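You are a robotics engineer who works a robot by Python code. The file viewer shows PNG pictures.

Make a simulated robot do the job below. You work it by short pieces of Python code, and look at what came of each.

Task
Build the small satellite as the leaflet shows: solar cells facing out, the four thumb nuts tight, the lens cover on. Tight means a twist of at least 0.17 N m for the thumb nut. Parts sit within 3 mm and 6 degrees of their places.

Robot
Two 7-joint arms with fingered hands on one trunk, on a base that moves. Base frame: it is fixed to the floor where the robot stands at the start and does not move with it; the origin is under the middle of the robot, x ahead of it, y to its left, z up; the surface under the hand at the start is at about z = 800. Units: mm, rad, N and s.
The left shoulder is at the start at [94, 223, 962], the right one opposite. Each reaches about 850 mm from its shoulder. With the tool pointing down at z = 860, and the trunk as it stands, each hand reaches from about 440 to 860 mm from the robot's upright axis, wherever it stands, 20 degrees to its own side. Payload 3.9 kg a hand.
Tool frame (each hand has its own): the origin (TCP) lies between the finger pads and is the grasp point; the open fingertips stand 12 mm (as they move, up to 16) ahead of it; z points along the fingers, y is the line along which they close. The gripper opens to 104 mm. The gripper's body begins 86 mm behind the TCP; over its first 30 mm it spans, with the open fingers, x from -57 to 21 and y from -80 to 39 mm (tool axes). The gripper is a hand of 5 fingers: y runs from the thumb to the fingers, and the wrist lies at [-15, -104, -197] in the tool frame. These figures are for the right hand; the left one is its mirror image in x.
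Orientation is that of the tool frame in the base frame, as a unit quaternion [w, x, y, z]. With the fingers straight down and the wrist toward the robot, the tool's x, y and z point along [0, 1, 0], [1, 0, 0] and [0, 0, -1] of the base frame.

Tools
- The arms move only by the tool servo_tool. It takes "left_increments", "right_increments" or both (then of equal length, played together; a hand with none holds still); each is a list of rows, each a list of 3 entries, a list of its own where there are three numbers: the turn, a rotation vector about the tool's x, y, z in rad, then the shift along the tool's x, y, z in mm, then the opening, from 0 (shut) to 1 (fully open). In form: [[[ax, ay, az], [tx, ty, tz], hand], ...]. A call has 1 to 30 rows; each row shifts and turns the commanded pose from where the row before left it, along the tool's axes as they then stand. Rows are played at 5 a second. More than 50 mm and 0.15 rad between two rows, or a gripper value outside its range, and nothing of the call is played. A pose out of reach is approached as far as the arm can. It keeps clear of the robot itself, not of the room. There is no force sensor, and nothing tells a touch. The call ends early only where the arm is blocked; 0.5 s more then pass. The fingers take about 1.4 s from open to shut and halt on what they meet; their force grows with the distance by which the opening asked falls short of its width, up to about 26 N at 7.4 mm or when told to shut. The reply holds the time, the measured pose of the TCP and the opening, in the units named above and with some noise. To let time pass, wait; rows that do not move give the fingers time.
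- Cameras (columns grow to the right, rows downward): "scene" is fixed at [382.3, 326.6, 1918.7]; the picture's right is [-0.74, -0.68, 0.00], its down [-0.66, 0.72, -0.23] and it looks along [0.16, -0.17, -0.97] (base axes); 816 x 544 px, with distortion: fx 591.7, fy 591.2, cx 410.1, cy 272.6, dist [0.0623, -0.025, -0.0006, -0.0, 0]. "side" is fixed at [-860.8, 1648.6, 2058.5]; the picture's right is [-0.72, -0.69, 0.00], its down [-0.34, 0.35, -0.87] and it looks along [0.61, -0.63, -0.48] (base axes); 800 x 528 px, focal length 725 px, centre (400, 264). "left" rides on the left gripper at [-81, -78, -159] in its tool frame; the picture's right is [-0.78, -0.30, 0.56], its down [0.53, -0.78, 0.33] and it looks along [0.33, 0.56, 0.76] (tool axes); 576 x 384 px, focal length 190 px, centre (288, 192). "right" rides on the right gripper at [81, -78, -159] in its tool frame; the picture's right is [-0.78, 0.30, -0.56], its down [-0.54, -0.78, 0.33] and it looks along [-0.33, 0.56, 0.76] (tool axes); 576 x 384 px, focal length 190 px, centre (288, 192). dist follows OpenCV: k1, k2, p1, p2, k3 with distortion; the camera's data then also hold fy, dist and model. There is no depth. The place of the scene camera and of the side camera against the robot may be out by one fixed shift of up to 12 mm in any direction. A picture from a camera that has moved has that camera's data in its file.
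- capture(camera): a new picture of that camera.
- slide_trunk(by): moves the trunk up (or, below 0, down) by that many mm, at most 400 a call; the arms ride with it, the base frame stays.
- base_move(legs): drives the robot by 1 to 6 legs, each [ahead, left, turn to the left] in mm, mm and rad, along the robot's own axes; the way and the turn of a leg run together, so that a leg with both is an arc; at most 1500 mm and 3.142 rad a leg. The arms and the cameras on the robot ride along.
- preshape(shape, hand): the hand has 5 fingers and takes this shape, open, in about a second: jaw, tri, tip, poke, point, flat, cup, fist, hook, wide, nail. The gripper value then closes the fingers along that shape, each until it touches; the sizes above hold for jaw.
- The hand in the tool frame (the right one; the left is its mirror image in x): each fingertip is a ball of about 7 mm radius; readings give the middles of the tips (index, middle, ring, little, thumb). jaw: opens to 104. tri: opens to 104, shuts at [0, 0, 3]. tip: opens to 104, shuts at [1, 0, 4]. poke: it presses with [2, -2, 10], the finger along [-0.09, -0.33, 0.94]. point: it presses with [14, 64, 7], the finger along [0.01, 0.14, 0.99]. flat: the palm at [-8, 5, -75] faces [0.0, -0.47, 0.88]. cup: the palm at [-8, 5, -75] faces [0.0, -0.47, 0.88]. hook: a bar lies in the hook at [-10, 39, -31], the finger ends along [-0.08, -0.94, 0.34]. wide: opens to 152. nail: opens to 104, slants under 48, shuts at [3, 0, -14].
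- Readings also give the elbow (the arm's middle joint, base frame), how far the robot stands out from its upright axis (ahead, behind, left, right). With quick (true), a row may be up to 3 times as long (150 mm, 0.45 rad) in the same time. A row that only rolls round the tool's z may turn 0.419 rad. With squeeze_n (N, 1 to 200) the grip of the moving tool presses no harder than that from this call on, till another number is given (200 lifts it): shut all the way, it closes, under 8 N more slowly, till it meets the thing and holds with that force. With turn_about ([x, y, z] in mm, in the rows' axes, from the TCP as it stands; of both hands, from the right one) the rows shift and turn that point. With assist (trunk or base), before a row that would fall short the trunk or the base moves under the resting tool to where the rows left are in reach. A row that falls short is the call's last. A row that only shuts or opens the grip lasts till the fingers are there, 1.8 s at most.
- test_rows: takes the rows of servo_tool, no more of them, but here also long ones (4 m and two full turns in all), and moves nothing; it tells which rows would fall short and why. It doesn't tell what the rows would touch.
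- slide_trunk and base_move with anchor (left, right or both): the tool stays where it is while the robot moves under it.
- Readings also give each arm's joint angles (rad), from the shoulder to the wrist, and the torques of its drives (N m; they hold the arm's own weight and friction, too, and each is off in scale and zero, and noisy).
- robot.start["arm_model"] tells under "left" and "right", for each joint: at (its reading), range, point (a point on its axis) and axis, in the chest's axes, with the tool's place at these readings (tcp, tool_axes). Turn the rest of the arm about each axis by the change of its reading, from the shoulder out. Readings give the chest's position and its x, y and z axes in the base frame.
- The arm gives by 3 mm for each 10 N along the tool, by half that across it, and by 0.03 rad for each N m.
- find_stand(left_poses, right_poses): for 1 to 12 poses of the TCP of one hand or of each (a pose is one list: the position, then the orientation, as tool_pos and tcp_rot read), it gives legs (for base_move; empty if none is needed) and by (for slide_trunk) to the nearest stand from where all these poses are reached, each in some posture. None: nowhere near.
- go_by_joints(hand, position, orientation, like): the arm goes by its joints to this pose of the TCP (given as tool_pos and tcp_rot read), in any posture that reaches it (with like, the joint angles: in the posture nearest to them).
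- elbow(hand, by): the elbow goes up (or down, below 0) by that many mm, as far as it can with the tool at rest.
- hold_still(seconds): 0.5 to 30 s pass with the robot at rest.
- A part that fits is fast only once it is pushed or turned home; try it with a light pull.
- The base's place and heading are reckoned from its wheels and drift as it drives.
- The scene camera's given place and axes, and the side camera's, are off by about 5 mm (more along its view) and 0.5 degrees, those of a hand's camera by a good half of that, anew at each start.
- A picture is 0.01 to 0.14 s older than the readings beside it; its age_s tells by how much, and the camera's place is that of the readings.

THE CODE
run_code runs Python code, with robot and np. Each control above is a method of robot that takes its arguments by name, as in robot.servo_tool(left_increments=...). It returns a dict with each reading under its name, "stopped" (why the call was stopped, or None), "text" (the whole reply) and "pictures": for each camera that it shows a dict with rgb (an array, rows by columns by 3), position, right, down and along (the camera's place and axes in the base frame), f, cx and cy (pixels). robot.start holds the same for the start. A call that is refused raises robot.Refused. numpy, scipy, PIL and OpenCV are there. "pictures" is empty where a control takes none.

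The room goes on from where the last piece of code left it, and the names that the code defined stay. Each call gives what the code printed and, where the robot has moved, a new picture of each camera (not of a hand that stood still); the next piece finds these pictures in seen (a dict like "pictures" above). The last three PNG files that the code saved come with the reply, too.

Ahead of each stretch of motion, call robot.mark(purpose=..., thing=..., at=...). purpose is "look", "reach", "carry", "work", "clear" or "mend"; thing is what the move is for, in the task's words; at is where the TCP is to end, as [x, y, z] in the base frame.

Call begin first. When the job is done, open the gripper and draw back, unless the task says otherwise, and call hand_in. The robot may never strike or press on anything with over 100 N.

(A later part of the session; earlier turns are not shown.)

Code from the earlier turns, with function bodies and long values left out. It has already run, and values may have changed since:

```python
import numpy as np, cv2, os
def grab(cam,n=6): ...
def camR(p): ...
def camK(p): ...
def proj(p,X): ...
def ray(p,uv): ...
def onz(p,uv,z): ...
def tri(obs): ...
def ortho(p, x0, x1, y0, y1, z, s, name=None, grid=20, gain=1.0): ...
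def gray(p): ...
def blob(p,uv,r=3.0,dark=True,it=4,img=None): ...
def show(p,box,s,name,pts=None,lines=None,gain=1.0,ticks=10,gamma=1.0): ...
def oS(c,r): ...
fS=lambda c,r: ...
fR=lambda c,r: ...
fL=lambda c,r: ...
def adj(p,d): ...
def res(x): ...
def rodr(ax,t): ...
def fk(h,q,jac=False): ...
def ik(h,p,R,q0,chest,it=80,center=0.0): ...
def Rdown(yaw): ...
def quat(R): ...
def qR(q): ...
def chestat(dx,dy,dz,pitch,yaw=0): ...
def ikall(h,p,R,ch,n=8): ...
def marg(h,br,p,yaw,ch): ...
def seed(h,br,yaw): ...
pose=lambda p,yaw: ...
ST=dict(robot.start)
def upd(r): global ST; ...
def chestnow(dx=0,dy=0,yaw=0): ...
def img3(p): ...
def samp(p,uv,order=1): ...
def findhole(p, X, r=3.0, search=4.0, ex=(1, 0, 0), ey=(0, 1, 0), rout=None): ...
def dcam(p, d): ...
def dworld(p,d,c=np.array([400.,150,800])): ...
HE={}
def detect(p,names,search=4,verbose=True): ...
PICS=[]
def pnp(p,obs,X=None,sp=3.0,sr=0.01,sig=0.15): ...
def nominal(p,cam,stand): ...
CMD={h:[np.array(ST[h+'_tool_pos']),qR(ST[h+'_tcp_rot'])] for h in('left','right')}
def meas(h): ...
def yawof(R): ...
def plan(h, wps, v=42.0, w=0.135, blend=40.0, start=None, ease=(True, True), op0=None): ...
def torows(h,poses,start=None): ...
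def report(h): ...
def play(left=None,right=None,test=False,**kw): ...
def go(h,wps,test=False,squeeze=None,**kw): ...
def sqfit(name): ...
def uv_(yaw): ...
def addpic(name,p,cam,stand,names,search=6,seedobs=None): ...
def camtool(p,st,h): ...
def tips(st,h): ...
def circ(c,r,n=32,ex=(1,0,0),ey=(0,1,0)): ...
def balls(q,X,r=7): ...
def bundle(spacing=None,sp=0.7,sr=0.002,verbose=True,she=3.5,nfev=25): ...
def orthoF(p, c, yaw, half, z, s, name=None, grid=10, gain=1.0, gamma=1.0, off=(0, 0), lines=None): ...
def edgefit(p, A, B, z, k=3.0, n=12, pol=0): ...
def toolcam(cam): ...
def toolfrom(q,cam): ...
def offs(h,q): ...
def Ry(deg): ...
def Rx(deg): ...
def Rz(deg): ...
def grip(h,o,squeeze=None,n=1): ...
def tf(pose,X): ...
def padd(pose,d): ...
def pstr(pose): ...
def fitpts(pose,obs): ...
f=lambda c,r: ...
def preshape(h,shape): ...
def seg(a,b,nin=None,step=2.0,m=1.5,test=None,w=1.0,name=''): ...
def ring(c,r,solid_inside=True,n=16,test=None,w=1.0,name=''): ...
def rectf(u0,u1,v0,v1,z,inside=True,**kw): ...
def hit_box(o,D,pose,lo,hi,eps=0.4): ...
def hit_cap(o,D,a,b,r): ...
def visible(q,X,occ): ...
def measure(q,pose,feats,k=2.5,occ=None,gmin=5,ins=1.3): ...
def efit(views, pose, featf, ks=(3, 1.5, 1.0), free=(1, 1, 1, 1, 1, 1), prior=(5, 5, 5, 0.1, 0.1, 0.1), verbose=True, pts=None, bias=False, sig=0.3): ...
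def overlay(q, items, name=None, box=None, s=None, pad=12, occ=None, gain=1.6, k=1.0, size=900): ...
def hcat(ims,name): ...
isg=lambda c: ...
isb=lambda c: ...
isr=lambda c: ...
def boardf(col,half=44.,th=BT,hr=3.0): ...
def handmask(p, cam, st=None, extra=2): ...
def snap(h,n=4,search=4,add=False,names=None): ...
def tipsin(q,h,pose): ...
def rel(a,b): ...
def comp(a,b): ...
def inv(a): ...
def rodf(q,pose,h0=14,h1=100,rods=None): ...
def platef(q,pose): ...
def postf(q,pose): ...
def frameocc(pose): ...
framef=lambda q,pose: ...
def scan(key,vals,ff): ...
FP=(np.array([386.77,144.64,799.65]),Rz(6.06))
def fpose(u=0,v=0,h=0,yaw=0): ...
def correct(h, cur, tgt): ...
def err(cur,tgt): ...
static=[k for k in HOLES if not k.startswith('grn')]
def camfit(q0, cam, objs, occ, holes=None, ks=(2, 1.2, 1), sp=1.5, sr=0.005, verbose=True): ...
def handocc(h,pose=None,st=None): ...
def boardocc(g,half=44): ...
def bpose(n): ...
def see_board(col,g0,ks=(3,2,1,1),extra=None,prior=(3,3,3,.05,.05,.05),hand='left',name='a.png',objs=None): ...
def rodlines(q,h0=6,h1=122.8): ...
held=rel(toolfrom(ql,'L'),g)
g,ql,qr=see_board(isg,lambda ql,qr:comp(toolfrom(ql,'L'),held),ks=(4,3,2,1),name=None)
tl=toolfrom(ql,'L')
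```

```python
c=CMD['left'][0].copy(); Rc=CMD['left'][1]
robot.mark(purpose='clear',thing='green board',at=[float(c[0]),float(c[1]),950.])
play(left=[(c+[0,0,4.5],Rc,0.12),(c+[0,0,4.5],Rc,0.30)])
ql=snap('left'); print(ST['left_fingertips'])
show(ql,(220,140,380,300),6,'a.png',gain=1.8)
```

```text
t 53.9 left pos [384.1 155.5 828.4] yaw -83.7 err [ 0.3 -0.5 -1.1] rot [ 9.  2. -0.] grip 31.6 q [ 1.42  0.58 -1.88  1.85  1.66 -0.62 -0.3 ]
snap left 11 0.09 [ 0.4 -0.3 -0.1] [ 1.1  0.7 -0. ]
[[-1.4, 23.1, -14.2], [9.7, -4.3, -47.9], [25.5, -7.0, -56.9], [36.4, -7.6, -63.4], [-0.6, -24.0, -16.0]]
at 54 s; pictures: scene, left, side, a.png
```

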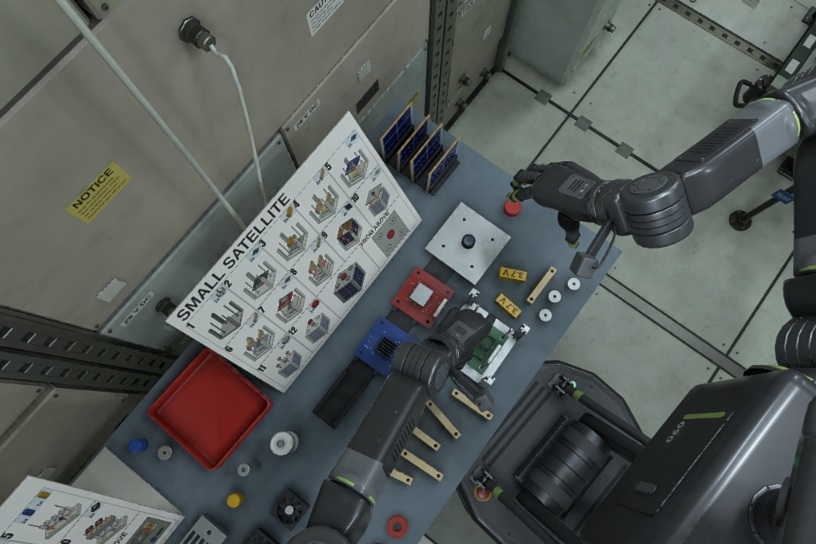

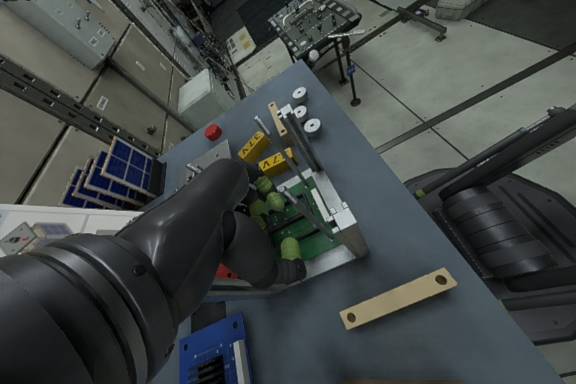

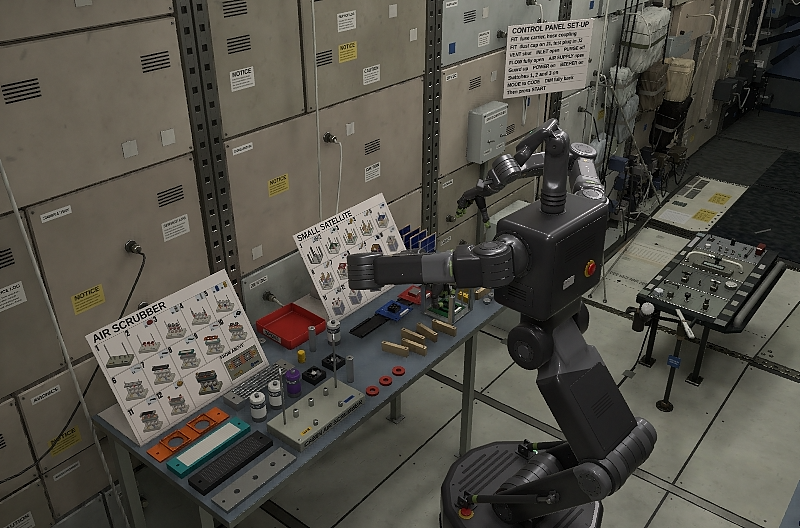

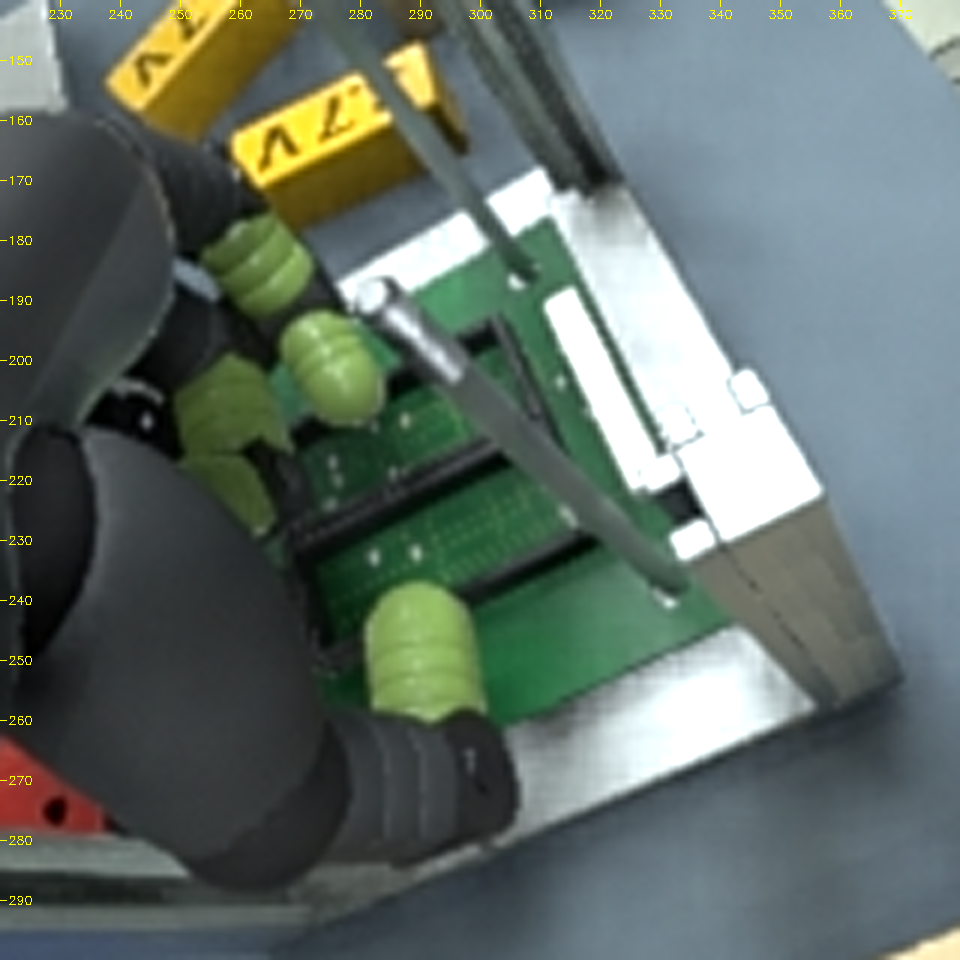

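```python
g,ql,qr=see_board(isg,fpose(h=12.5),ks=(3,2,1),name=None,prior=(1,1,3,.05,.05,.02)); err(g,fpose(h=12.3)); GP=g
isy=lambda c:c[0]>c[2]*1.7 and c[1]>c[2]*1.4
def boxf(L,W,test,holes=None,hr=3.0,H=None,wside=0.7):
    def ff(q,pose):
        c=(q['position']-pose[0])@pose[1]; F=[]
        for f,facing in zip(rectf(-L/2,L/2,-W/2,W/2,0,step=1.5,m=1.2),(c[0]<-L/2,c[0]>L/2,c[1]<-W/2,c[1]>W/2)):
            f['test']=(lambda a,b:test(a) and a.sum()>b.sum()*1.08) if facing else (lambda a,b:test(a) and (not test(b) or a.sum()>b.sum()*1.15)); f['w']=wside if facing else 1; F.append(f)
        for x in holes or []: F.append(ring((x,0,0),hr,False,12,test=lambda a,b:a.sum()>b.sum()*1.15,name='hole'))
        if H:
            t=lambda a,b:test(a) and not test(b)
            cs=[(a*L/2,b*W/2) for a in(1,-1) for b in(1,-1)]
            for a,b in cs:
                fa=np.sign(a)*(c[0]-a)>0; fb=np.sign(b)*(c[1]-b)>0
                if fa!=fb: F.append(seg((a,b,0),(a,b,-H),(0,-np.sign(b),0) if fa else(-np.sign(a),0,0),step=1.5,test=t,name='vert'))
            for f,facing in zip(rectf(-L/2,L/2,-W/2,W/2,-H,step=1.5,m=1.2,test=t),(c[0]<-L/2,c[0]>L/2,c[1]<-W/2,c[1]>W/2)):
                if facing: f['name']='bottom'; f['w']=.7; F.append(f)
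        return F
    return ff
Q={pc['name']:pc['q'] for pc in PICS}
vb=[(Q[n],frameocc(FP)) for n in('R2','R9','L0','L1','S2')]
BAT={}
for n,p0,y0 in(('b1',(385,51,818),0),('b2',(418,-2,818),31)):
    best=None
    for L,W in((48,17),(48,18),(49,17),(49,18),(50,18)):
        b=efit(vb,(np.array(p0,float),Rz(y0)),boxf(L,W,isy),ks=(4,2,1),free=(1,1,1,0,0,1),verbose=False)
        e=[m[5] for v in vb for m in measure(v[0],b,boxf(L,W,isy)(v[0],b),1,v[1]) if m[4]<2]; e2=[m[5] for v in vb for m in measure(v[0],b,boxf(L,W,isy)(v[0],b),1,v[1]) if m[4]>=2]
        print(n,L,W,pstr(b),np.median(e).round(2),np.median(e2).round(2))
    BAT[n]=b
ch=chestnow(); qa=np.array(ST['right_joint angles'])
pf=[430,-205,1000]; qb,e_,mg,P=ik('right',pf,Rdown(90),seed('right','B',90),ch,center=0.3); print(qb.round(2),e_,mg)
for s in np.linspace(0,1,9):
    p,R,P=fk('right',qa+(qb-qa)*s); print((ch[1]@p+ch[0]).round(),(ch[1]@R)[:,2].round(2),(ch[1]@P[3]+ch[0]).round())
```

```text
snap left 11 0.09 [ 0.4 -0.3 -0.1] [ 1.1  0.7 -0. ]
snap right 14 0.09 [-0.1 -0.9 -0.7] [ 1.8 -1.6 -0. ]
camfit L edges 196 0.18 holes 11 moved [ 0.27 -0.14  0.21]
camfit R edges 250 0.13 holes 14 moved [0.42 0.24 0.15]
p [387.07 144.85 812.5 ] yaw 6.32 pitch -0.15 roll 0.98 n,med [(41, 0.37), (99, 0.1)] sd [0.12 0.12 0.42] [0.43 0.68 0.16] ('bias', array([-0.07, -0.07]))
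  error u,v,h [0.33 0.18 0.55] rot deg [ 0.98 -0.14  0.27]
b1 48 17 p [387.62  53.88 821.48] yaw -0.29 pitch 0.00 roll 0.00 0.09 0.22
b1 48 18 p [387.9   53.71 819.99] yaw -0.21 pitch 0.00 roll 0.00 0.1 -0.04
b1 49 17 p [387.02  53.91 821.57] yaw -0.28 pitch 0.00 roll 0.00 0.12 0.22
b1 49 18 p [387.28  53.72 820.04] yaw -0.21 pitch 0.00 roll 0.00 0.19 -0.04
b1 50 18 p [387.09  53.69 819.91] yaw -0.21 pitch 0.00 roll 0.00 -0.11 -0.05
b2 48 17 p [419.62   1.03 821.02] yaw 30.77 pitch 0.00 roll 0.00 0.19 0.24
b2 48 18 p [421.02   1.91 820.31] yaw 30.94 pitch 0.00 roll 0.00 0.05 -0.02
b2 49 17 p [420.33   1.55 821.2 ] yaw 30.83 pitch 0.00 roll 0.00 0.2 0.24
b2 49 18 p [420.34   1.56 820.44] yaw 30.96 pitch 0.00 roll 0.00 0.24 -0.01
b2 50 18 p [420.31   1.41 820.14] yaw 30.95 pitch 0.00 roll 0.00 -0.05 -0.01
[ 1.24  1.32 -1.08  1.68  2.1  -1.49 -1.21] 1.5433375215484397e-13 0.514778959711464
[ 435.  -30. 1042.] [-0.  0. -1.] [ 257. -338. 1206.]
[ 375.   57. 1054.] [-0.4   0.5  -0.77] [ 247. -346. 1194.]
[ 369.  114. 1151.] [-0.48  0.86 -0.16] [ 236. -354. 1184.]
[ 446.   95. 1263.] [-0.13  0.87  0.48] [ 224. -361. 1175.]
[ 565.   -3. 1301.] [0.46 0.49 0.74] [ 211. -368. 1168.]
[ 647. -130. 1234.] [ 0.9  -0.03  0.44] [ 197. -374. 1162.]
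[ 639. -217. 1108.] [ 0.91 -0.36 -0.21] [ 184. -379. 1158.]
[ 549. -232. 1009.] [ 0.53 -0.31 -0.79] [ 170. -385. 1155.]
[ 430. -205. 1000.] [ 0. -0. -1.] [ 156. -389. 1154.]
at 54 s; pictures: none, as the robot has not moved
```

```python
robot.mark(purpose='reach',thing='battery',at=[430.,-205.,1000.])
r=upd(robot.go_by_joints(hand='right',position=[430.,-205.,1000.],orientation=[float(x) for x in quat(Rdown(90))],like=[float(x) for x in qb])); print(r['text'])
CMD['right']=[np.array([430.,-205.,1000.]),Rdown(90)]; report('right')
```

```text
t: 60.2
left_tool_pos: [383.7, 154.6, 828.7]
left_tcp_rot: [0.005, 0.995, 0.054, -0.086]
left_grip_width: 31.6
left_shape: nail
left_fingertips: [[-1.4, 23.1, -14.2], [9.1, -3.6, -46.8], [24.5, -7.4, -54.8], [36.5, -8.2, -62.4], [-0.6, -24.0, -16.0]]
left_joint angles: [1.414, 0.581, -1.881, 1.847, 1.662, -0.618, -0.304]
left_joint torques: [10.59, 0.11, 4.21, 0.96, 0.18, 0.02, -0.01]
left_elbow: [336.8, 536.6, 1124.1]
right_tool_pos: [430.7, -204.7, 999.9]
right_tcp_rot: [0.001, 0.0, 1.0, 0.0]
right_grip_width: 103.9
right_shape: jaw
right_fingertips: [[6.0, 58.2, 3.1], [-11.3, 59.0, 4.2], [-28.1, 58.3, 0.2], [-42.1, 57.2, -19.7], [-0.4, -59.0, 1.7]]
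right_joint angles: [1.183, 1.316, -1.026, 1.684, 2.087, -1.489, -1.215]
right_joint torques: [7.9, 5.64, 9.31, 0.87, 0.71, 0.29, 0.02]
right_elbow: [155.3, -388.0, 1152.9]
trunk travel left (down, up): [-298.0, 93.0]
robot x, y, heading: [40.2, 148.6, 0.001]
stands out: [452.0, 368.0, 455.0, 604.0]
chest position: [19.7, 146.0, 1187.4]
chest axes: [[0.9994, 0.0026, -0.0333], [-0.0025, 1.0, 0.0017], [0.0333, -0.0016, 0.9994]]
t 60.2 right pos [ 430.7 -204.7  999.9] yaw 90.0 err [ 0.7  0.3 -0.1] rot [-0. -2.  0.] grip 103.9 q [ 1.18  1.32 -1.03  1.68  2.09 -1.49 -1.22]
at 60 s; pictures: scene, right, side
```

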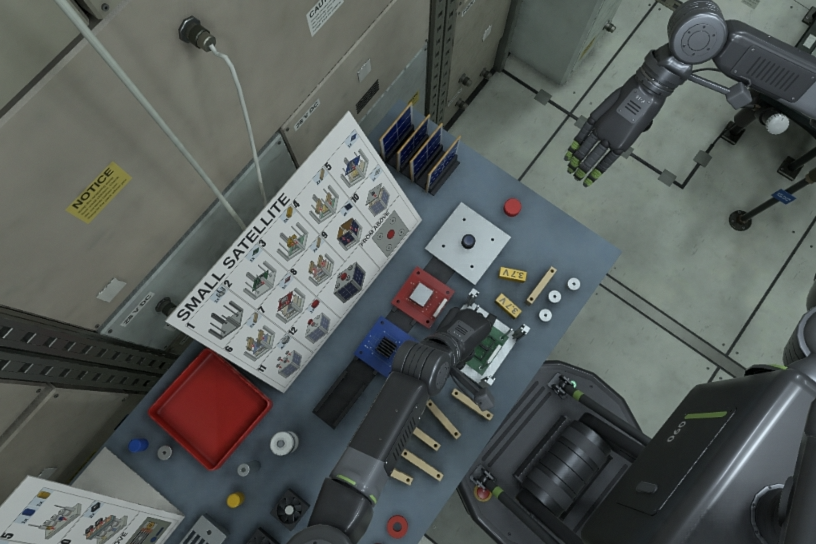

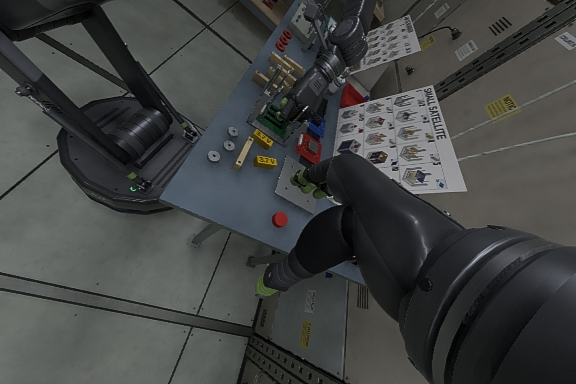

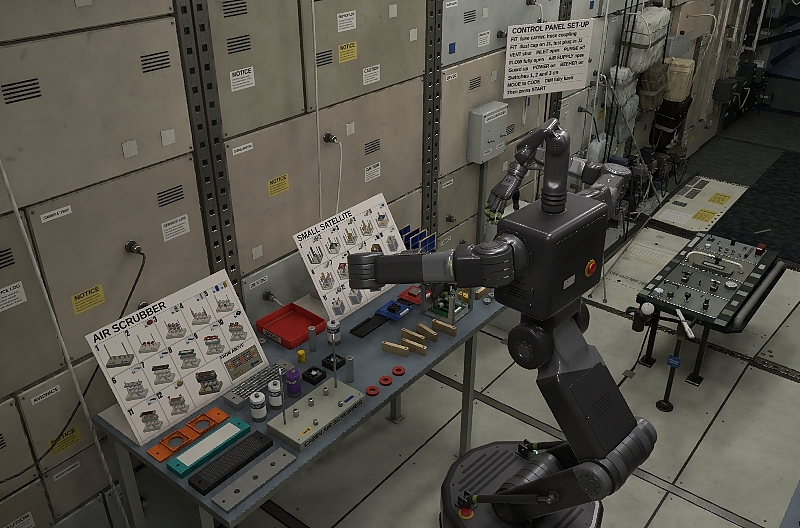

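```python
BATF=boxf(49.6,18,isy,H=20.4)
for n in BAT: BAT[n]=efit(vb,BAT[n],BATF,ks=(2,1),free=(1,1,1,0,0,1))
def yaw_(pose): return float(np.degrees(np.arctan2(pose[1][1,0],pose[1][0,0])))
OFF={'left':np.array([-0.2,-0.1,-1.6]),'right':np.array([0,0,-1.0])}
b=BAT['b2']; Rb=Rdown(yaw_(b)-90); pb=b[0]+Rb@np.array([2.3,0,0])+[0,0,-5.5+1.5]
c=CMD['left'][0].copy()
wps=[(np.r_[c[:2],900],None,0.25,25),(np.r_[c[:2],958],None,None,30),(np.r_[pb[:2]+[0,8],952],Rb,None,35),(pb+[0,0,26]-OFF['left'],None,None,25)]
go('left',wps,blend=[0,22,25],test=True)
robot.mark(purpose='reach',thing='battery',at=pb.tolist())
go('left',wps,blend=[0,22,25])
ql=snap('left'); d,e=offs('left',ql); print(ST['left_fingertips'])
oL=[('mask',handmask(ql,'L'))]
b_=efit([(ql,oL)],b,BATF,ks=(2,1),free=(1,1,0,0,0,1)); print(tipsin(ql,'left',b))
overlay(ql,[(b_,BATF(ql,b_))],'a.png',box=(220,140,380,300),occ=oL)
```

```text
p [387.25  53.69 819.89] yaw -0.30 pitch 0.00 roll 0.00 n,med [(121, 0.12), (118, 0.11), (126, 0.07), (124, 0.09), (119, 0.1)] sd [0.06 0.04 0.15] [0.   0.   0.12] 
p [420.36   1.36 820.07] yaw 30.87 pitch 0.00 roll 0.00 n,med [(148, 0.11), (151, 0.2), (137, 0.11), (138, 0.11), (140, 0.12)] sd [0.06 0.07 0.19] [0.   0.   0.15] 
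15 rows; every row is in reach
left fingertips at the last pose, as now bent (base frame): [[432.0, -19.0, 856.0], [427.0, 10.0, 889.0], [439.0, 21.0, 897.0], [449.0, 28.0, 904.0], [408.0, 21.0, 857.0]]
t 64.2 left pos [422.5   0.9 842.7] yaw -59.1 err [-0.  -1.7 -1. ] rot [-2.  1. -0.] grip 25.3 q [ 1.52  0.09 -1.94  1.71  0.87 -0.74  0.95]
snap left 7 0.07 [ 0.9 -0.6  0.2] [-1.2  0.5  0.4]
left seen [422.    1.7 843. ] yaw -59.04 minus cmd [-0.5 -0.9 -0.6] [-1.2  3.5  1.6]
[[-2.1, 20.1, -12.8], [9.1, -3.6, -46.8], [24.5, -7.4, -54.8], [35.8, -9.0, -61.5], [-2.4, -21.0, -15.6]]
p [420.36   1.36 820.07] yaw 30.87 pitch 0.00 roll 0.00 n,med [None] sd [5. 5. 0.] [0.   0.   5.73] 
[[ -0.5 -20.7  35.7]
 [ 10.8   3.   69.7]
 [ 26.3   6.9  77.7]
 [ 37.6   8.5  84.3]
 [ -0.8  20.4  38.6]]
at 64 s; pictures: scene, left, side, a.png
```

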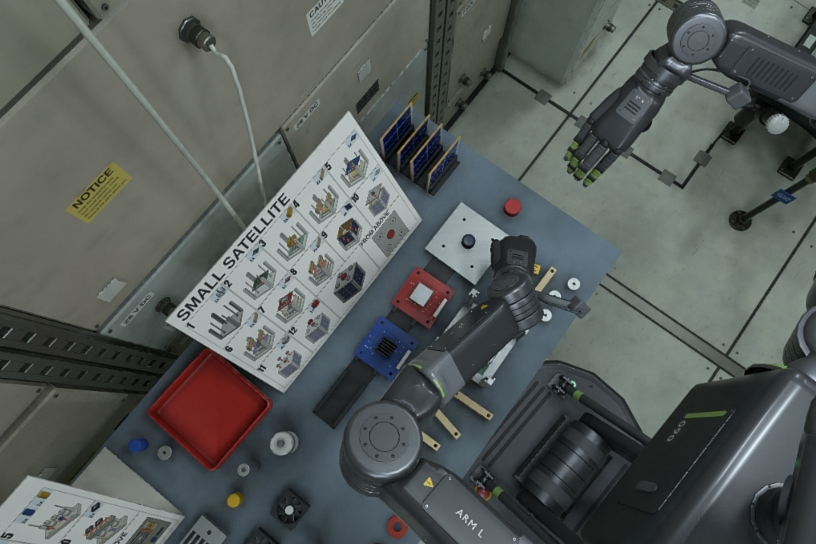

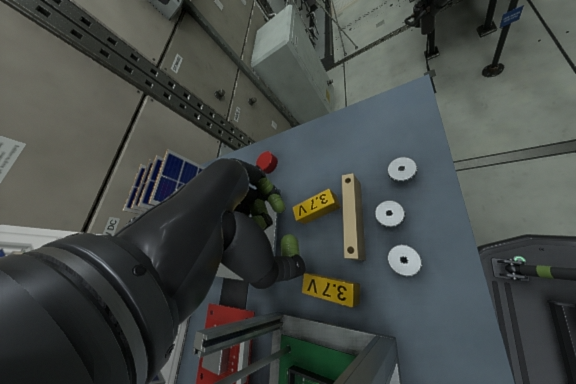

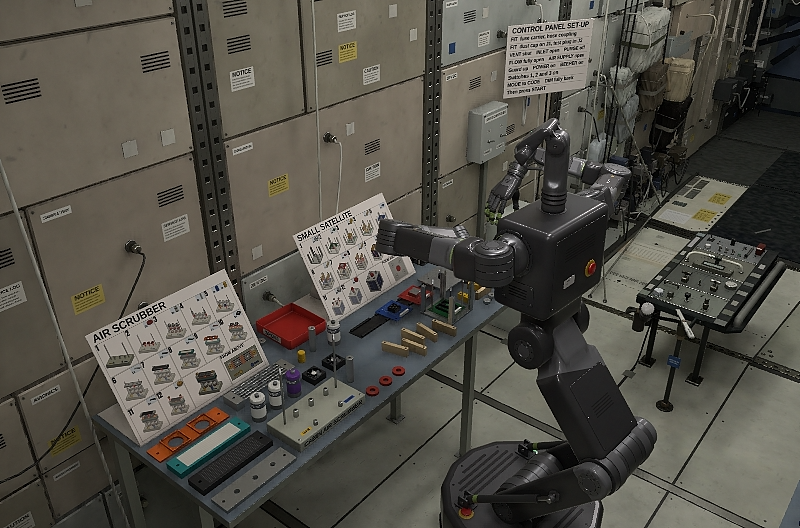

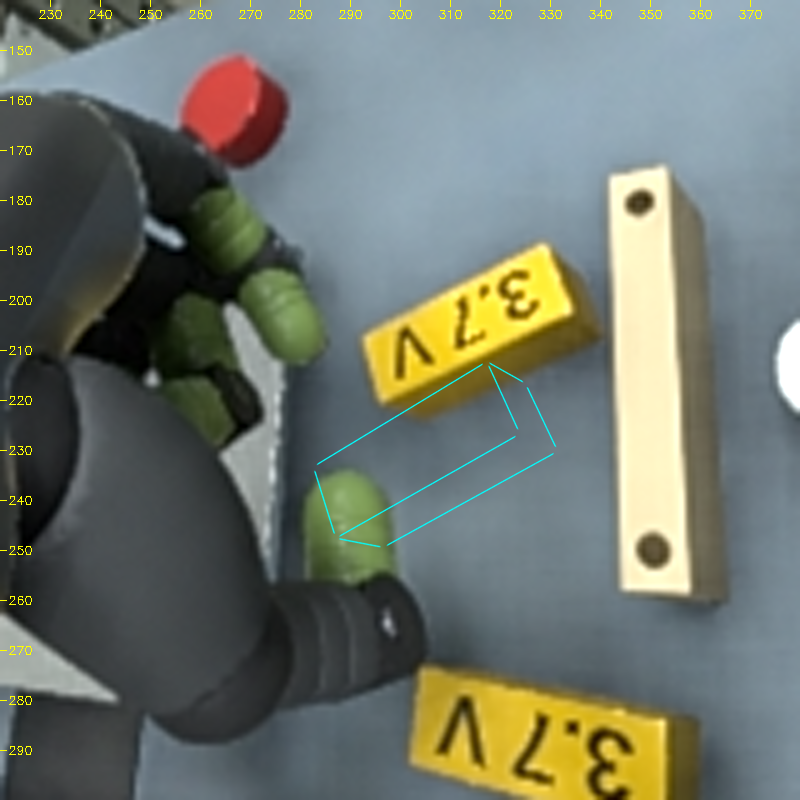

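```python
qr=nominal(grab('right',4),'R',1); Sn=dcam(grab('scene',3),HE['S'])
it=lambda q:[(BAT[n],BATF(q,BAT[n])) for n in BAT]
hcat([overlay(ql,it(ql),None,box=(220,140,400,320),k=0,size=750),overlay(qr,it(qr),None,box=(200,100,310,210),k=0,size=770)],'a.png')
hcat([overlay(Q['R9'],it(Q['R9']),None,k=0,size=750,pad=25),overlay(Q['S2'],it(Q['S2']),None,k=0,size=770,pad=20)],'b.png')
for uv in[(292.6,208.5),(329.5,188.6),(336,202),(296,221)]: print(onz(ql,uv,820).round(1))
print(detect(ql,static,2))
```

```text
[437.1 -23.8 820. ]
[391.8 -45.9 820. ]
[383.3 -30.2 820. ]
[429.9  -8.8 820. ]
top1 4.0 3.0 [-1.2  0. ] X; top2 4.0 2.8 [ 3.5 -1.5] X; top3 0.0 2.6 [-4.7 -1.4] X; top4 4.0 3.2 [-0.4 -1.1] X; red1 37.0 3.0 [-0.  -0.1] ; red2 27.0 3.1 [0.  0.2] ; red4 10.0 3.1 [-3.   5.9] X; sp0a 95.0 3.1 [ 0.1 -0. ] ; sp0b 95.0 2.9 [0. 0.] ; nut1 137.0 2.7 [-0. -0.] ; nut2 131.0 2.7 [-0. -0.] ; nut3 106.0 2.7 [-0.  0.] ; 
{'red1': array([201.72451747, 376.27306842]), 'red2': array([211.51918474, 312.59946597]), 'sp0a': array([350.67389834, 250.15022878]), 'sp0b': array([347.94402892, 180.56239382]), 'nut1': array([403.87438867, 260.04449319]), 'nut2': array([389.18775174, 213.1311382 ]), 'nut3': array([401.56273001, 168.50731059])}
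at 64 s; pictures: a.png, b.png
```

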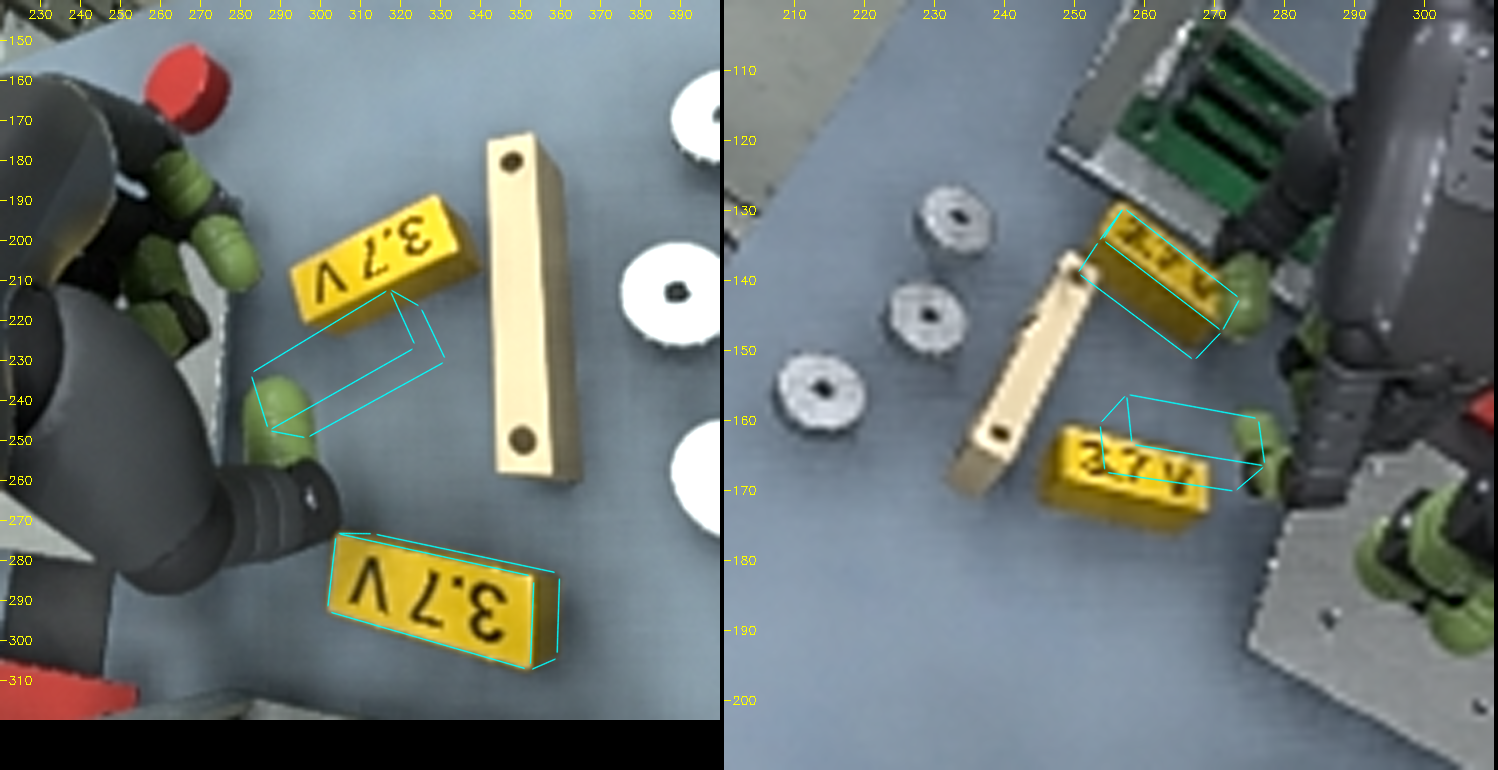

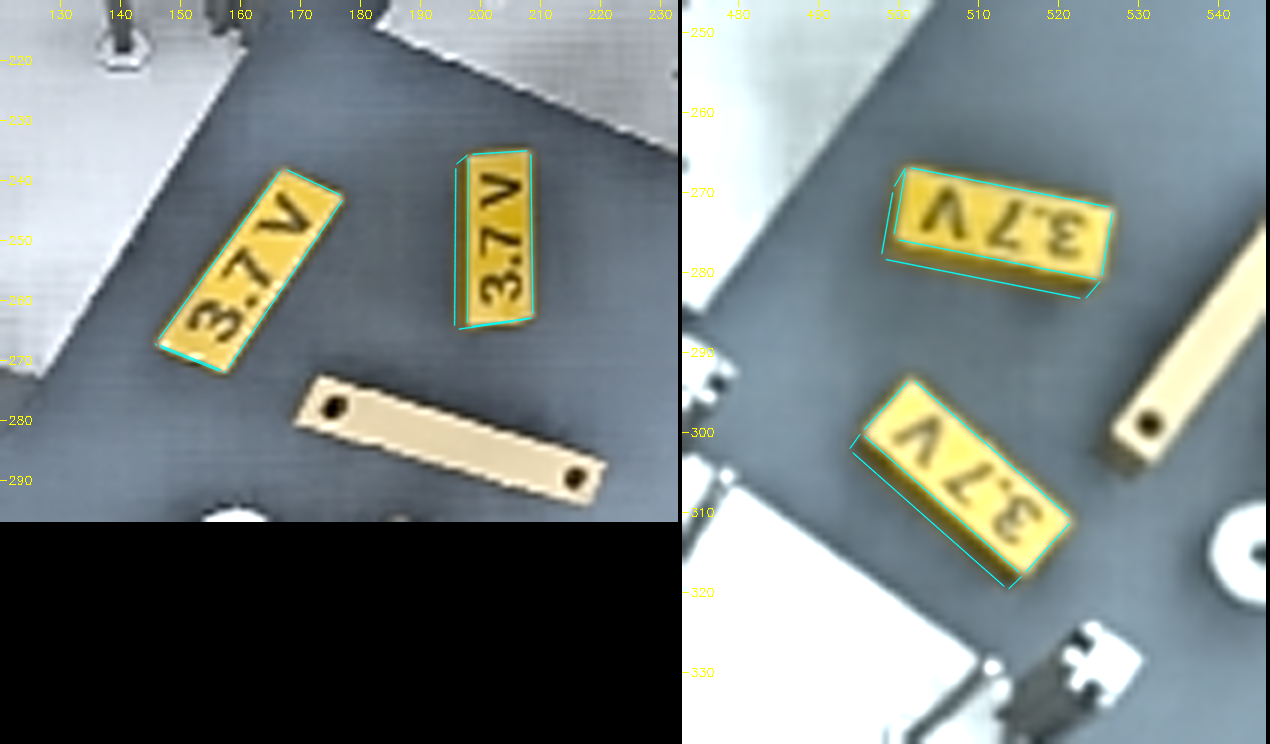

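```python
b=efit([(ql,oL)],(np.array([410.5,-27,820.]),Rz(26)),BATF,ks=(3,2,1),free=(1,1,0,0,0,1)); BAT['b2']=b
Rb=Rdown(yaw_(b)-90); pb=b[0]+Rb@np.array([2.3,0.4,0])+[0,0,-5.5+1.5]
robot.mark(purpose='reach',thing='battery',at=pb.tolist())
go('left',[(pb+[0,0,20]-d,Rb,None,14),(pb+[0,0,9]-d,None,None,8)],blend=6)
ql=snap('left'); d,e=offs('left',ql); print(ST['left_fingertips'])
oL=[('mask',handmask(ql,'L'))]
b_=efit([(ql,oL)],b,BATF,ks=(3,2,1),free=(1,1,0,0,0,1)); print(tipsin(ql,'left',b_))
overlay(ql,[(b_,BATF(ql,b_))],'a.png',box=(220,140,380,300),occ=oL)
```

```text
p [411.26 -27.58 820.  ] yaw 24.57 pitch 0.00 roll 0.00 n,med [(150, 0.09)] sd [0.09 0.06 0.  ] [0.   0.   0.21] 
t 65.5 left pos [414.7 -26.3 823.2] yaw -65.4 err [ 0.6 -0.3 -2.4] rot [2. 0. 1.] grip 25.3 q [ 1.48  0.01 -1.97  1.6   0.94 -0.65  0.81]
snap left 7 0.07 [-0.4 -0.6 -0.4] [-0.2 -0.7 -1.2]
left seen [413.9 -25.9 824.4] yaw -65.48 minus cmd [-0.2  0.2 -1.3] [-1.1  1.1 -0.8]
[[-2.1, 20.1, -12.8], [9.1, -3.6, -46.8], [24.5, -7.4, -54.8], [35.8, -9.0, -61.5], [-2.4, -21.0, -15.6]]
p [411.28 -27.47 820.  ] yaw 25.29 pitch 0.00 roll 0.00 n,med [(97, 0.15)] sd [0.12 0.08 0.  ] [0.   0.   0.28] 
[[  0.7 -19.7  17.2]
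 [ 12.3   3.8  51.2]
 [ 27.7   7.4  59.1]
 [ 39.    8.9  65.8]
 [  0.9  21.4  20. ]]
at 66 s; pictures: scene, left, side, a.png
```

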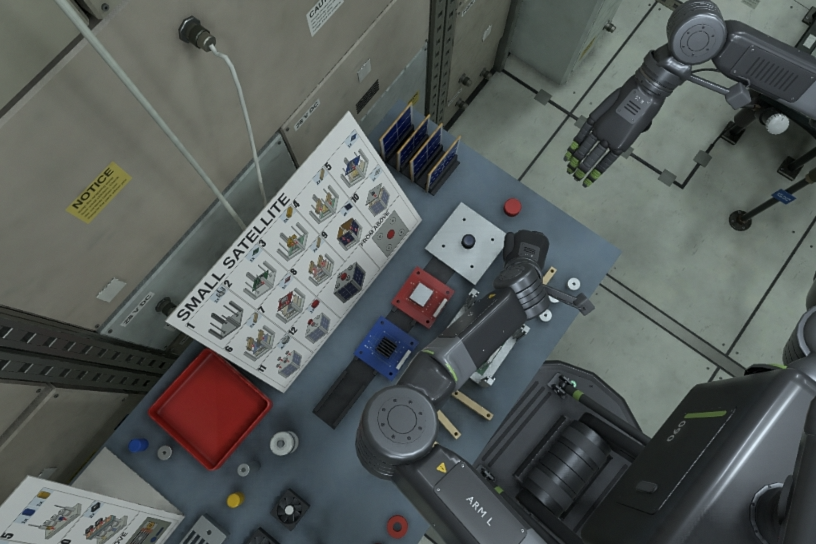

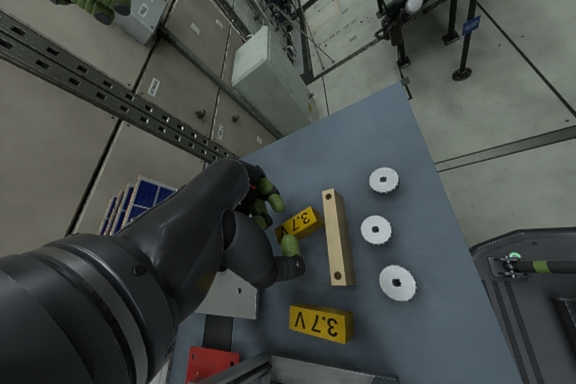

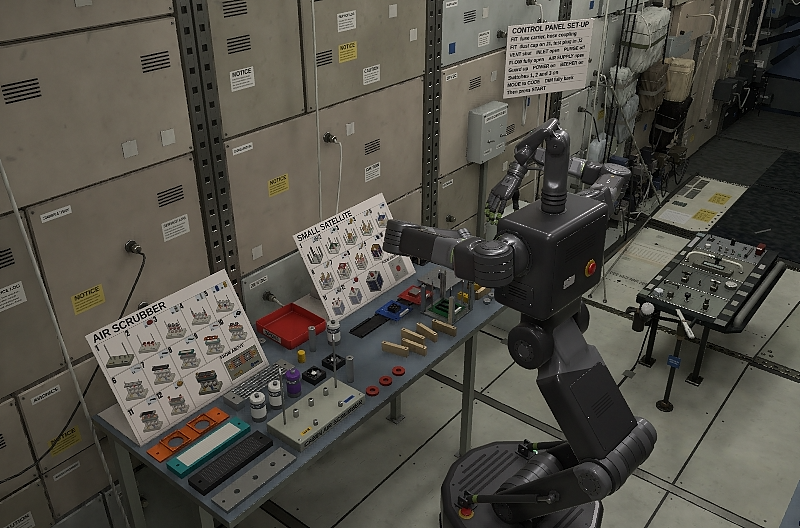

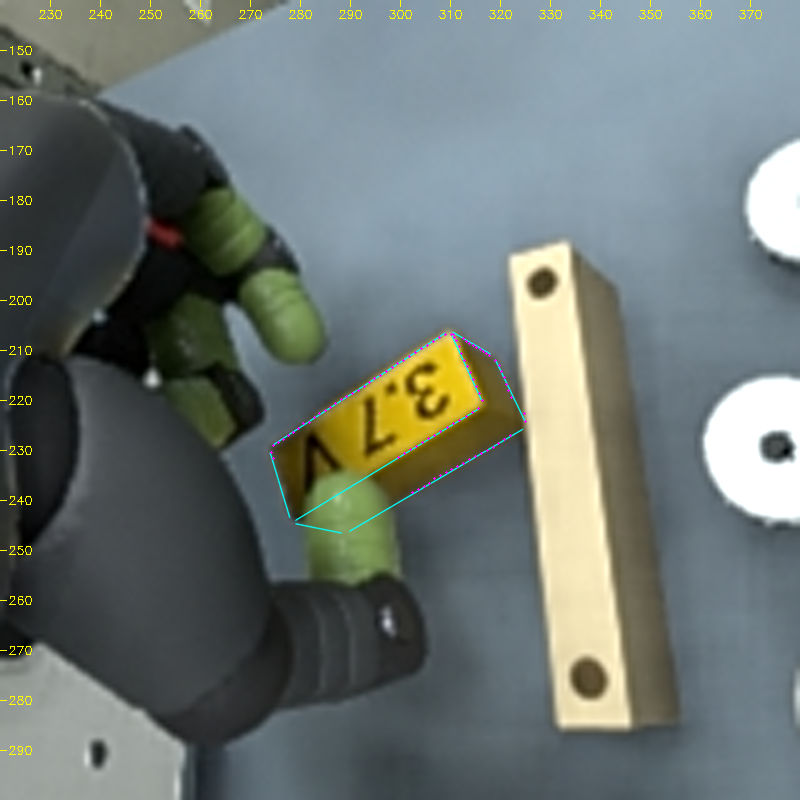

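```python
U,V=uv_(yaw_(b_))
go('left',[(CMD['left'][0]-0.7*U-0.7*V+[0,0,-10],None,None,6)])
grip('left',0.04,14)
ql=snap('left'); offs('left',ql); oL=[('mask',handmask(ql,'L'))]
b1=efit([(ql,oL)],b_,BATF,ks=(3,2,1),prior=(3,3,.5,.05,.05,.1)); print(tipsin(ql,'left',b1)); held=rel(toolfrom(ql,'L'),b1)
robot.mark(purpose='carry',thing='battery',at=[387,157,830])
go('left',[(CMD['left'][0]+[0,0,40],None,None,14)])
ql=snap('left'); offs('left',ql); oL=[('mask',handmask(ql,'L'))]; print(ST['left_fingertips'])
qr=nominal(grab('right',4),'R',1)
b2=efit([(ql,oL)],comp(toolfrom(ql,'L'),held),BATF,ks=(4,3,2,1),prior=(2,2,2,.15,.15,.1)); print(tipsin(ql,'left',b2))
hcat([overlay(ql,[(b2,BATF(ql,b2))],None,box=(240,170,350,280),occ=oL),overlay(qr,[(b2,BATF(qr,b2))],None,pad=20,k=0,size=600)],'a.png')
```

```text
t 66.5 left pos [413.8 -28.  814.4] yaw -65.4 err [ 0.1 -1.  -1.2] rot [2. 0. 1.] grip 25.3 q [ 1.46  0.   -1.98  1.58  0.92 -0.64  0.81]
t 68.1 left pos [413.9 -28.1 816.5] yaw -65.4 err [ 0.2 -1.1  0.9] rot [0. 0. 1.] grip 2.3 q [ 1.46  0.   -1.97  1.58  0.92 -0.65  0.82]
[[-3.5, 4.0, -14.4], [8.4, -4.2, -55.2], [25.2, -6.0, -62.6], [36.2, -6.1, -67.4], [-3.3, -7.8, -17.9]]
snap left 7 0.08 [ 1.3 -0.9  0.1] [1.1 1.1 1.3]
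left seen [413.3 -27.9 816.1] yaw -65.48 minus cmd [-0.4 -0.9  0.5] [-2.   0.8 -0.9]
p [411.8  -26.04 820.  ] yaw 26.49 pitch -1.20 roll 0.90 n,med [(28, 0.15)] sd [0.31 0.34 0.5 ] [1.   0.8  0.93] 
[[-2.9 -6.  10.7]
 [10.2  2.4 51.1]
 [27.2  3.8 58.1]
 [38.3  3.6 62.6]
 [-2.2  5.8 14. ]]
t 69.5 left pos [412.5 -26.8 855.3] yaw -65.4 err [-1.2  0.2 -0.3] rot [2. 0. 1.] grip 4.5 q [ 1.55  0.02 -1.94  1.64  1.   -0.68  0.81]
snap left 8 0.09 [-0.4 -0.9 -0.3] [ 0.1 -0.9 -1.6]
left seen [413.1 -27.2 854.9] yaw -65.50 minus cmd [-0.7 -0.2 -0.8] [ 0.2  1.  -1.2]
[[-3.8, 10.4, -13.7], [8.9, -3.5, -47.4], [24.4, -7.2, -55.7], [37.3, -7.9, -62.4], [-2.8, -9.7, -14.8]]
p [411.44 -25.11 858.64] yaw 26.20 pitch -1.52 roll 0.76 n,med [(4, 0.12)] sd [1.91 1.53 1.9 ] [8.37 7.61 4.06] 
[[ -3.3 -12.7  10.2]
 [ 10.7   1.2  43.3]
 [ 26.6   4.6  51.2]
 [ 39.6   5.   57.5]
 [ -1.7   7.4  11. ]]
at 70 s; pictures: scene, left, side, a.png
```

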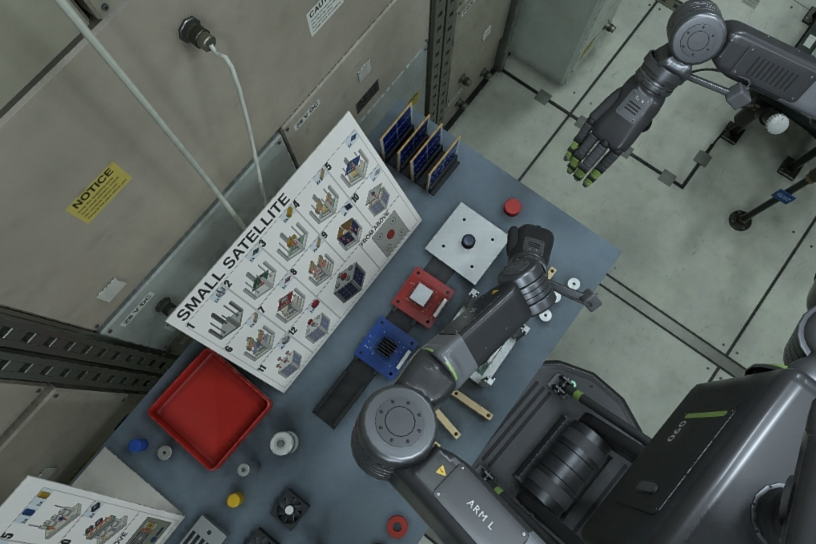

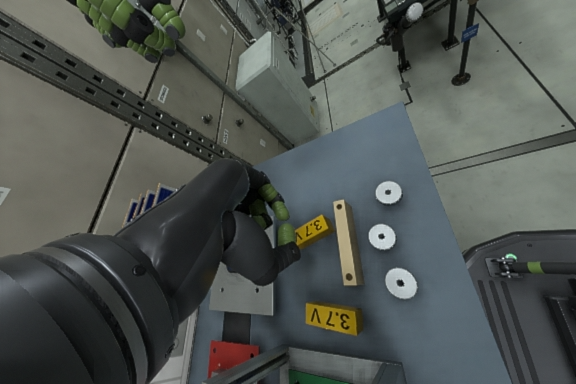

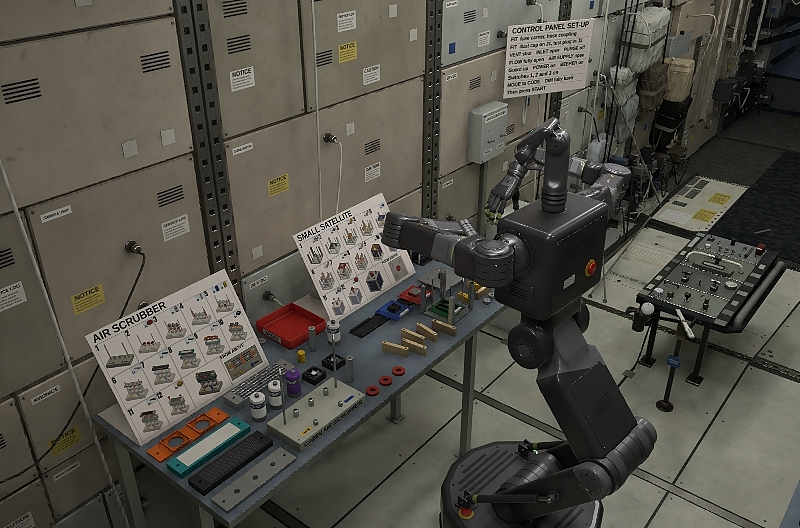

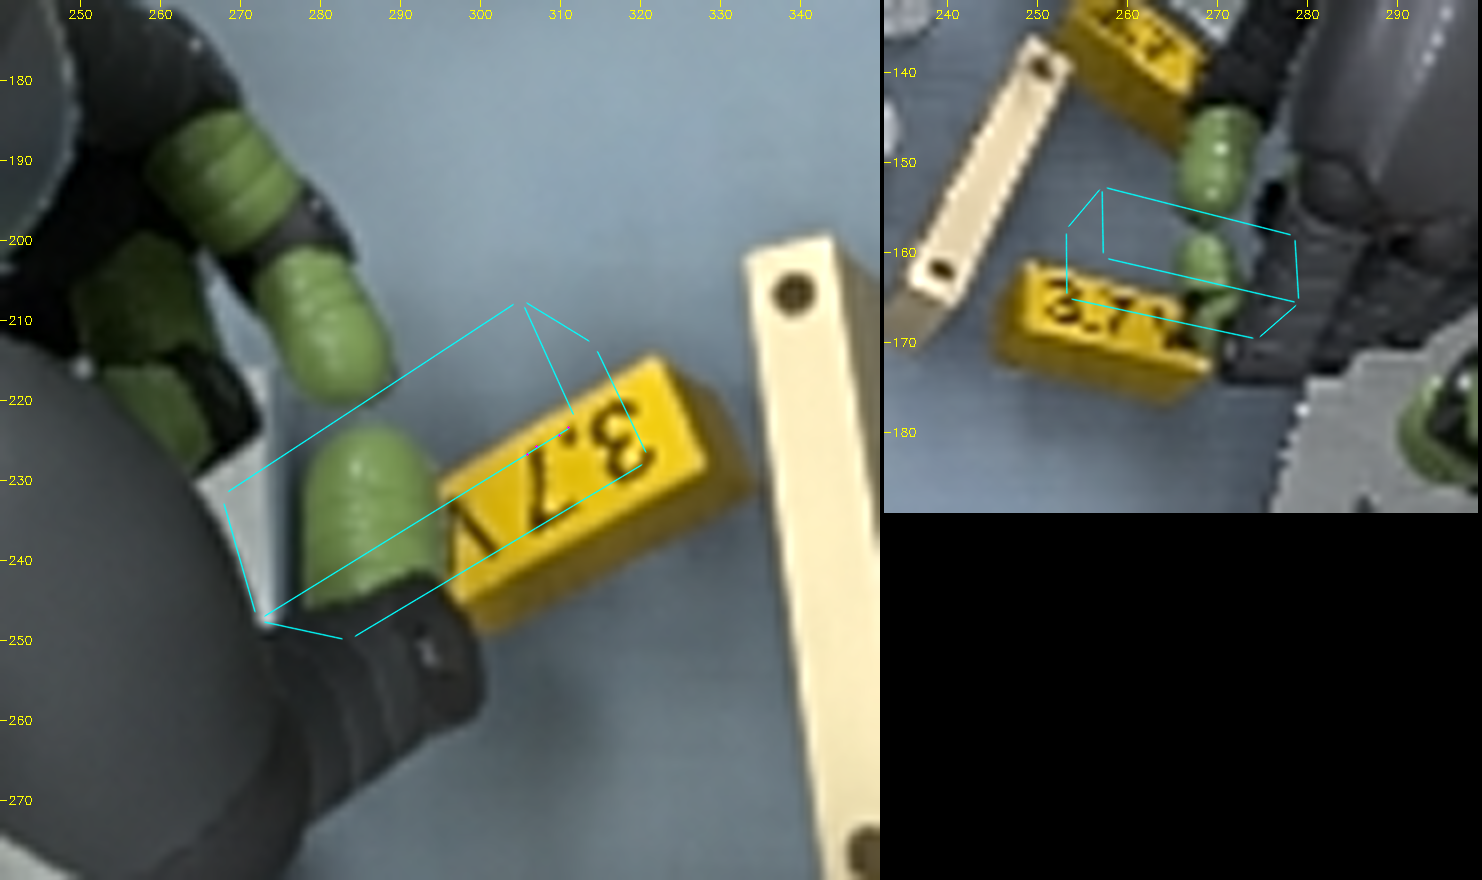

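```python
b=efit([(ql,oL)],b_,BATF,ks=(4,3,2,1),free=(1,1,0,0,0,1)); BAT['b2']=b
Rb=Rdown(yaw_(b)-90); pb=b[0]+Rb@np.array([2.6,0.4,0])+[0,0,3-14.2]
d=np.array([-0.4,-0.4,-1.2])
robot.mark(purpose='mend',thing='battery',at=pb.tolist())
go('left',[(pb+[0,0,24]-d,Rb,0.26,14),(pb-d,None,None,9)],blend=0)
ql=snap('left'); offs('left',ql); oL=[('mask',handmask(ql,'L'))]
b_=efit([(ql,oL)],b,BATF,ks=(3,2,1),free=(1,1,0,0,0,1)); print(tipsin(ql,'left',b_))
grip('left',0.06,14)
ql=snap('left'); offs('left',ql); oL=[('mask',handmask(ql,'L'))]
b1=efit([(ql,oL)],b_,BATF,ks=(3,2,1),prior=(3,3,.5,.05,.05,.1)); print(tipsin(ql,'left',b1)); held=rel(toolfrom(ql,'L'),b1)
overlay(ql,[(b1,BATF(ql,b1))],'a.png',box=(240,170,350,280),occ=oL)
```

```text
p [411.65 -28.1  820.  ] yaw 23.82 pitch 0.00 roll 0.00 n,med [(117, 0.07)] sd [0.13 0.08 0.  ] [0.   0.   0.28] 
t 71.1 left pos [413.  -29.1 807.9] yaw -66.0 err [-1.6 -2.1 -2.1] rot [4. 3. 3.] grip 27.0 q [ 1.46 -0.01 -1.99  1.57  0.92 -0.62  0.81]
snap left 7 0.07 [ 1.2 -1.2 -2.5] [-1.4  0.4 -0.2]
left seen [413.8 -28.3 809.1] yaw -66.00 minus cmd [-0.8 -1.3 -0.9] [3.7 3.  3.1]
p [411.96 -27.72 820.  ] yaw 24.64 pitch 0.00 roll 0.00 n,med [(81, 0.12)] sd [0.14 0.1  0.  ] [0.   0.   0.39] 
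[[ -1.1 -21.5   3.4]
 [ 10.3   2.   36.2]
 [ 26.4   4.5  44.5]
 [ 37.7   6.   51.1]
 [ -0.4  19.6   4.9]]
t 72.2 left pos [413.1 -28.9 807.8] yaw -66.0 err [-1.5 -1.9 -2.2] rot [4. 3. 3.] grip 15.8 q [ 1.46 -0.01 -1.99  1.57  0.92 -0.62  0.81]
[[-2.7, 14.1, -14.6], [8.8, -4.2, -50.1], [25.2, -6.9, -57.2], [35.6, -8.1, -63.7], [-3.2, -15.8, -16.1]]
snap left 7 0.08 [ 1.1 -0.8 -2.7] [-0.9  0.  -0.8]
left seen [414.  -27.8 809.1] yaw -65.95 minus cmd [-0.5 -0.8 -0.9] [3.  2.9 4. ]
p [411.66 -27.75 819.88] yaw 25.61 pitch -1.05 roll -1.52 n,med [(68, 0.13)] sd [0.28 0.24 0.46] [0.58 0.65 0.65] 
[[ -0.9 -15.3   3.4]
 [ 11.8   1.6  39.1]
 [ 28.4   3.7  46. ]
 [ 39.    4.4  52.3]
 [ -0.5  14.6   5.8]]
at 72 s; pictures: scene, left, side, a.png
```

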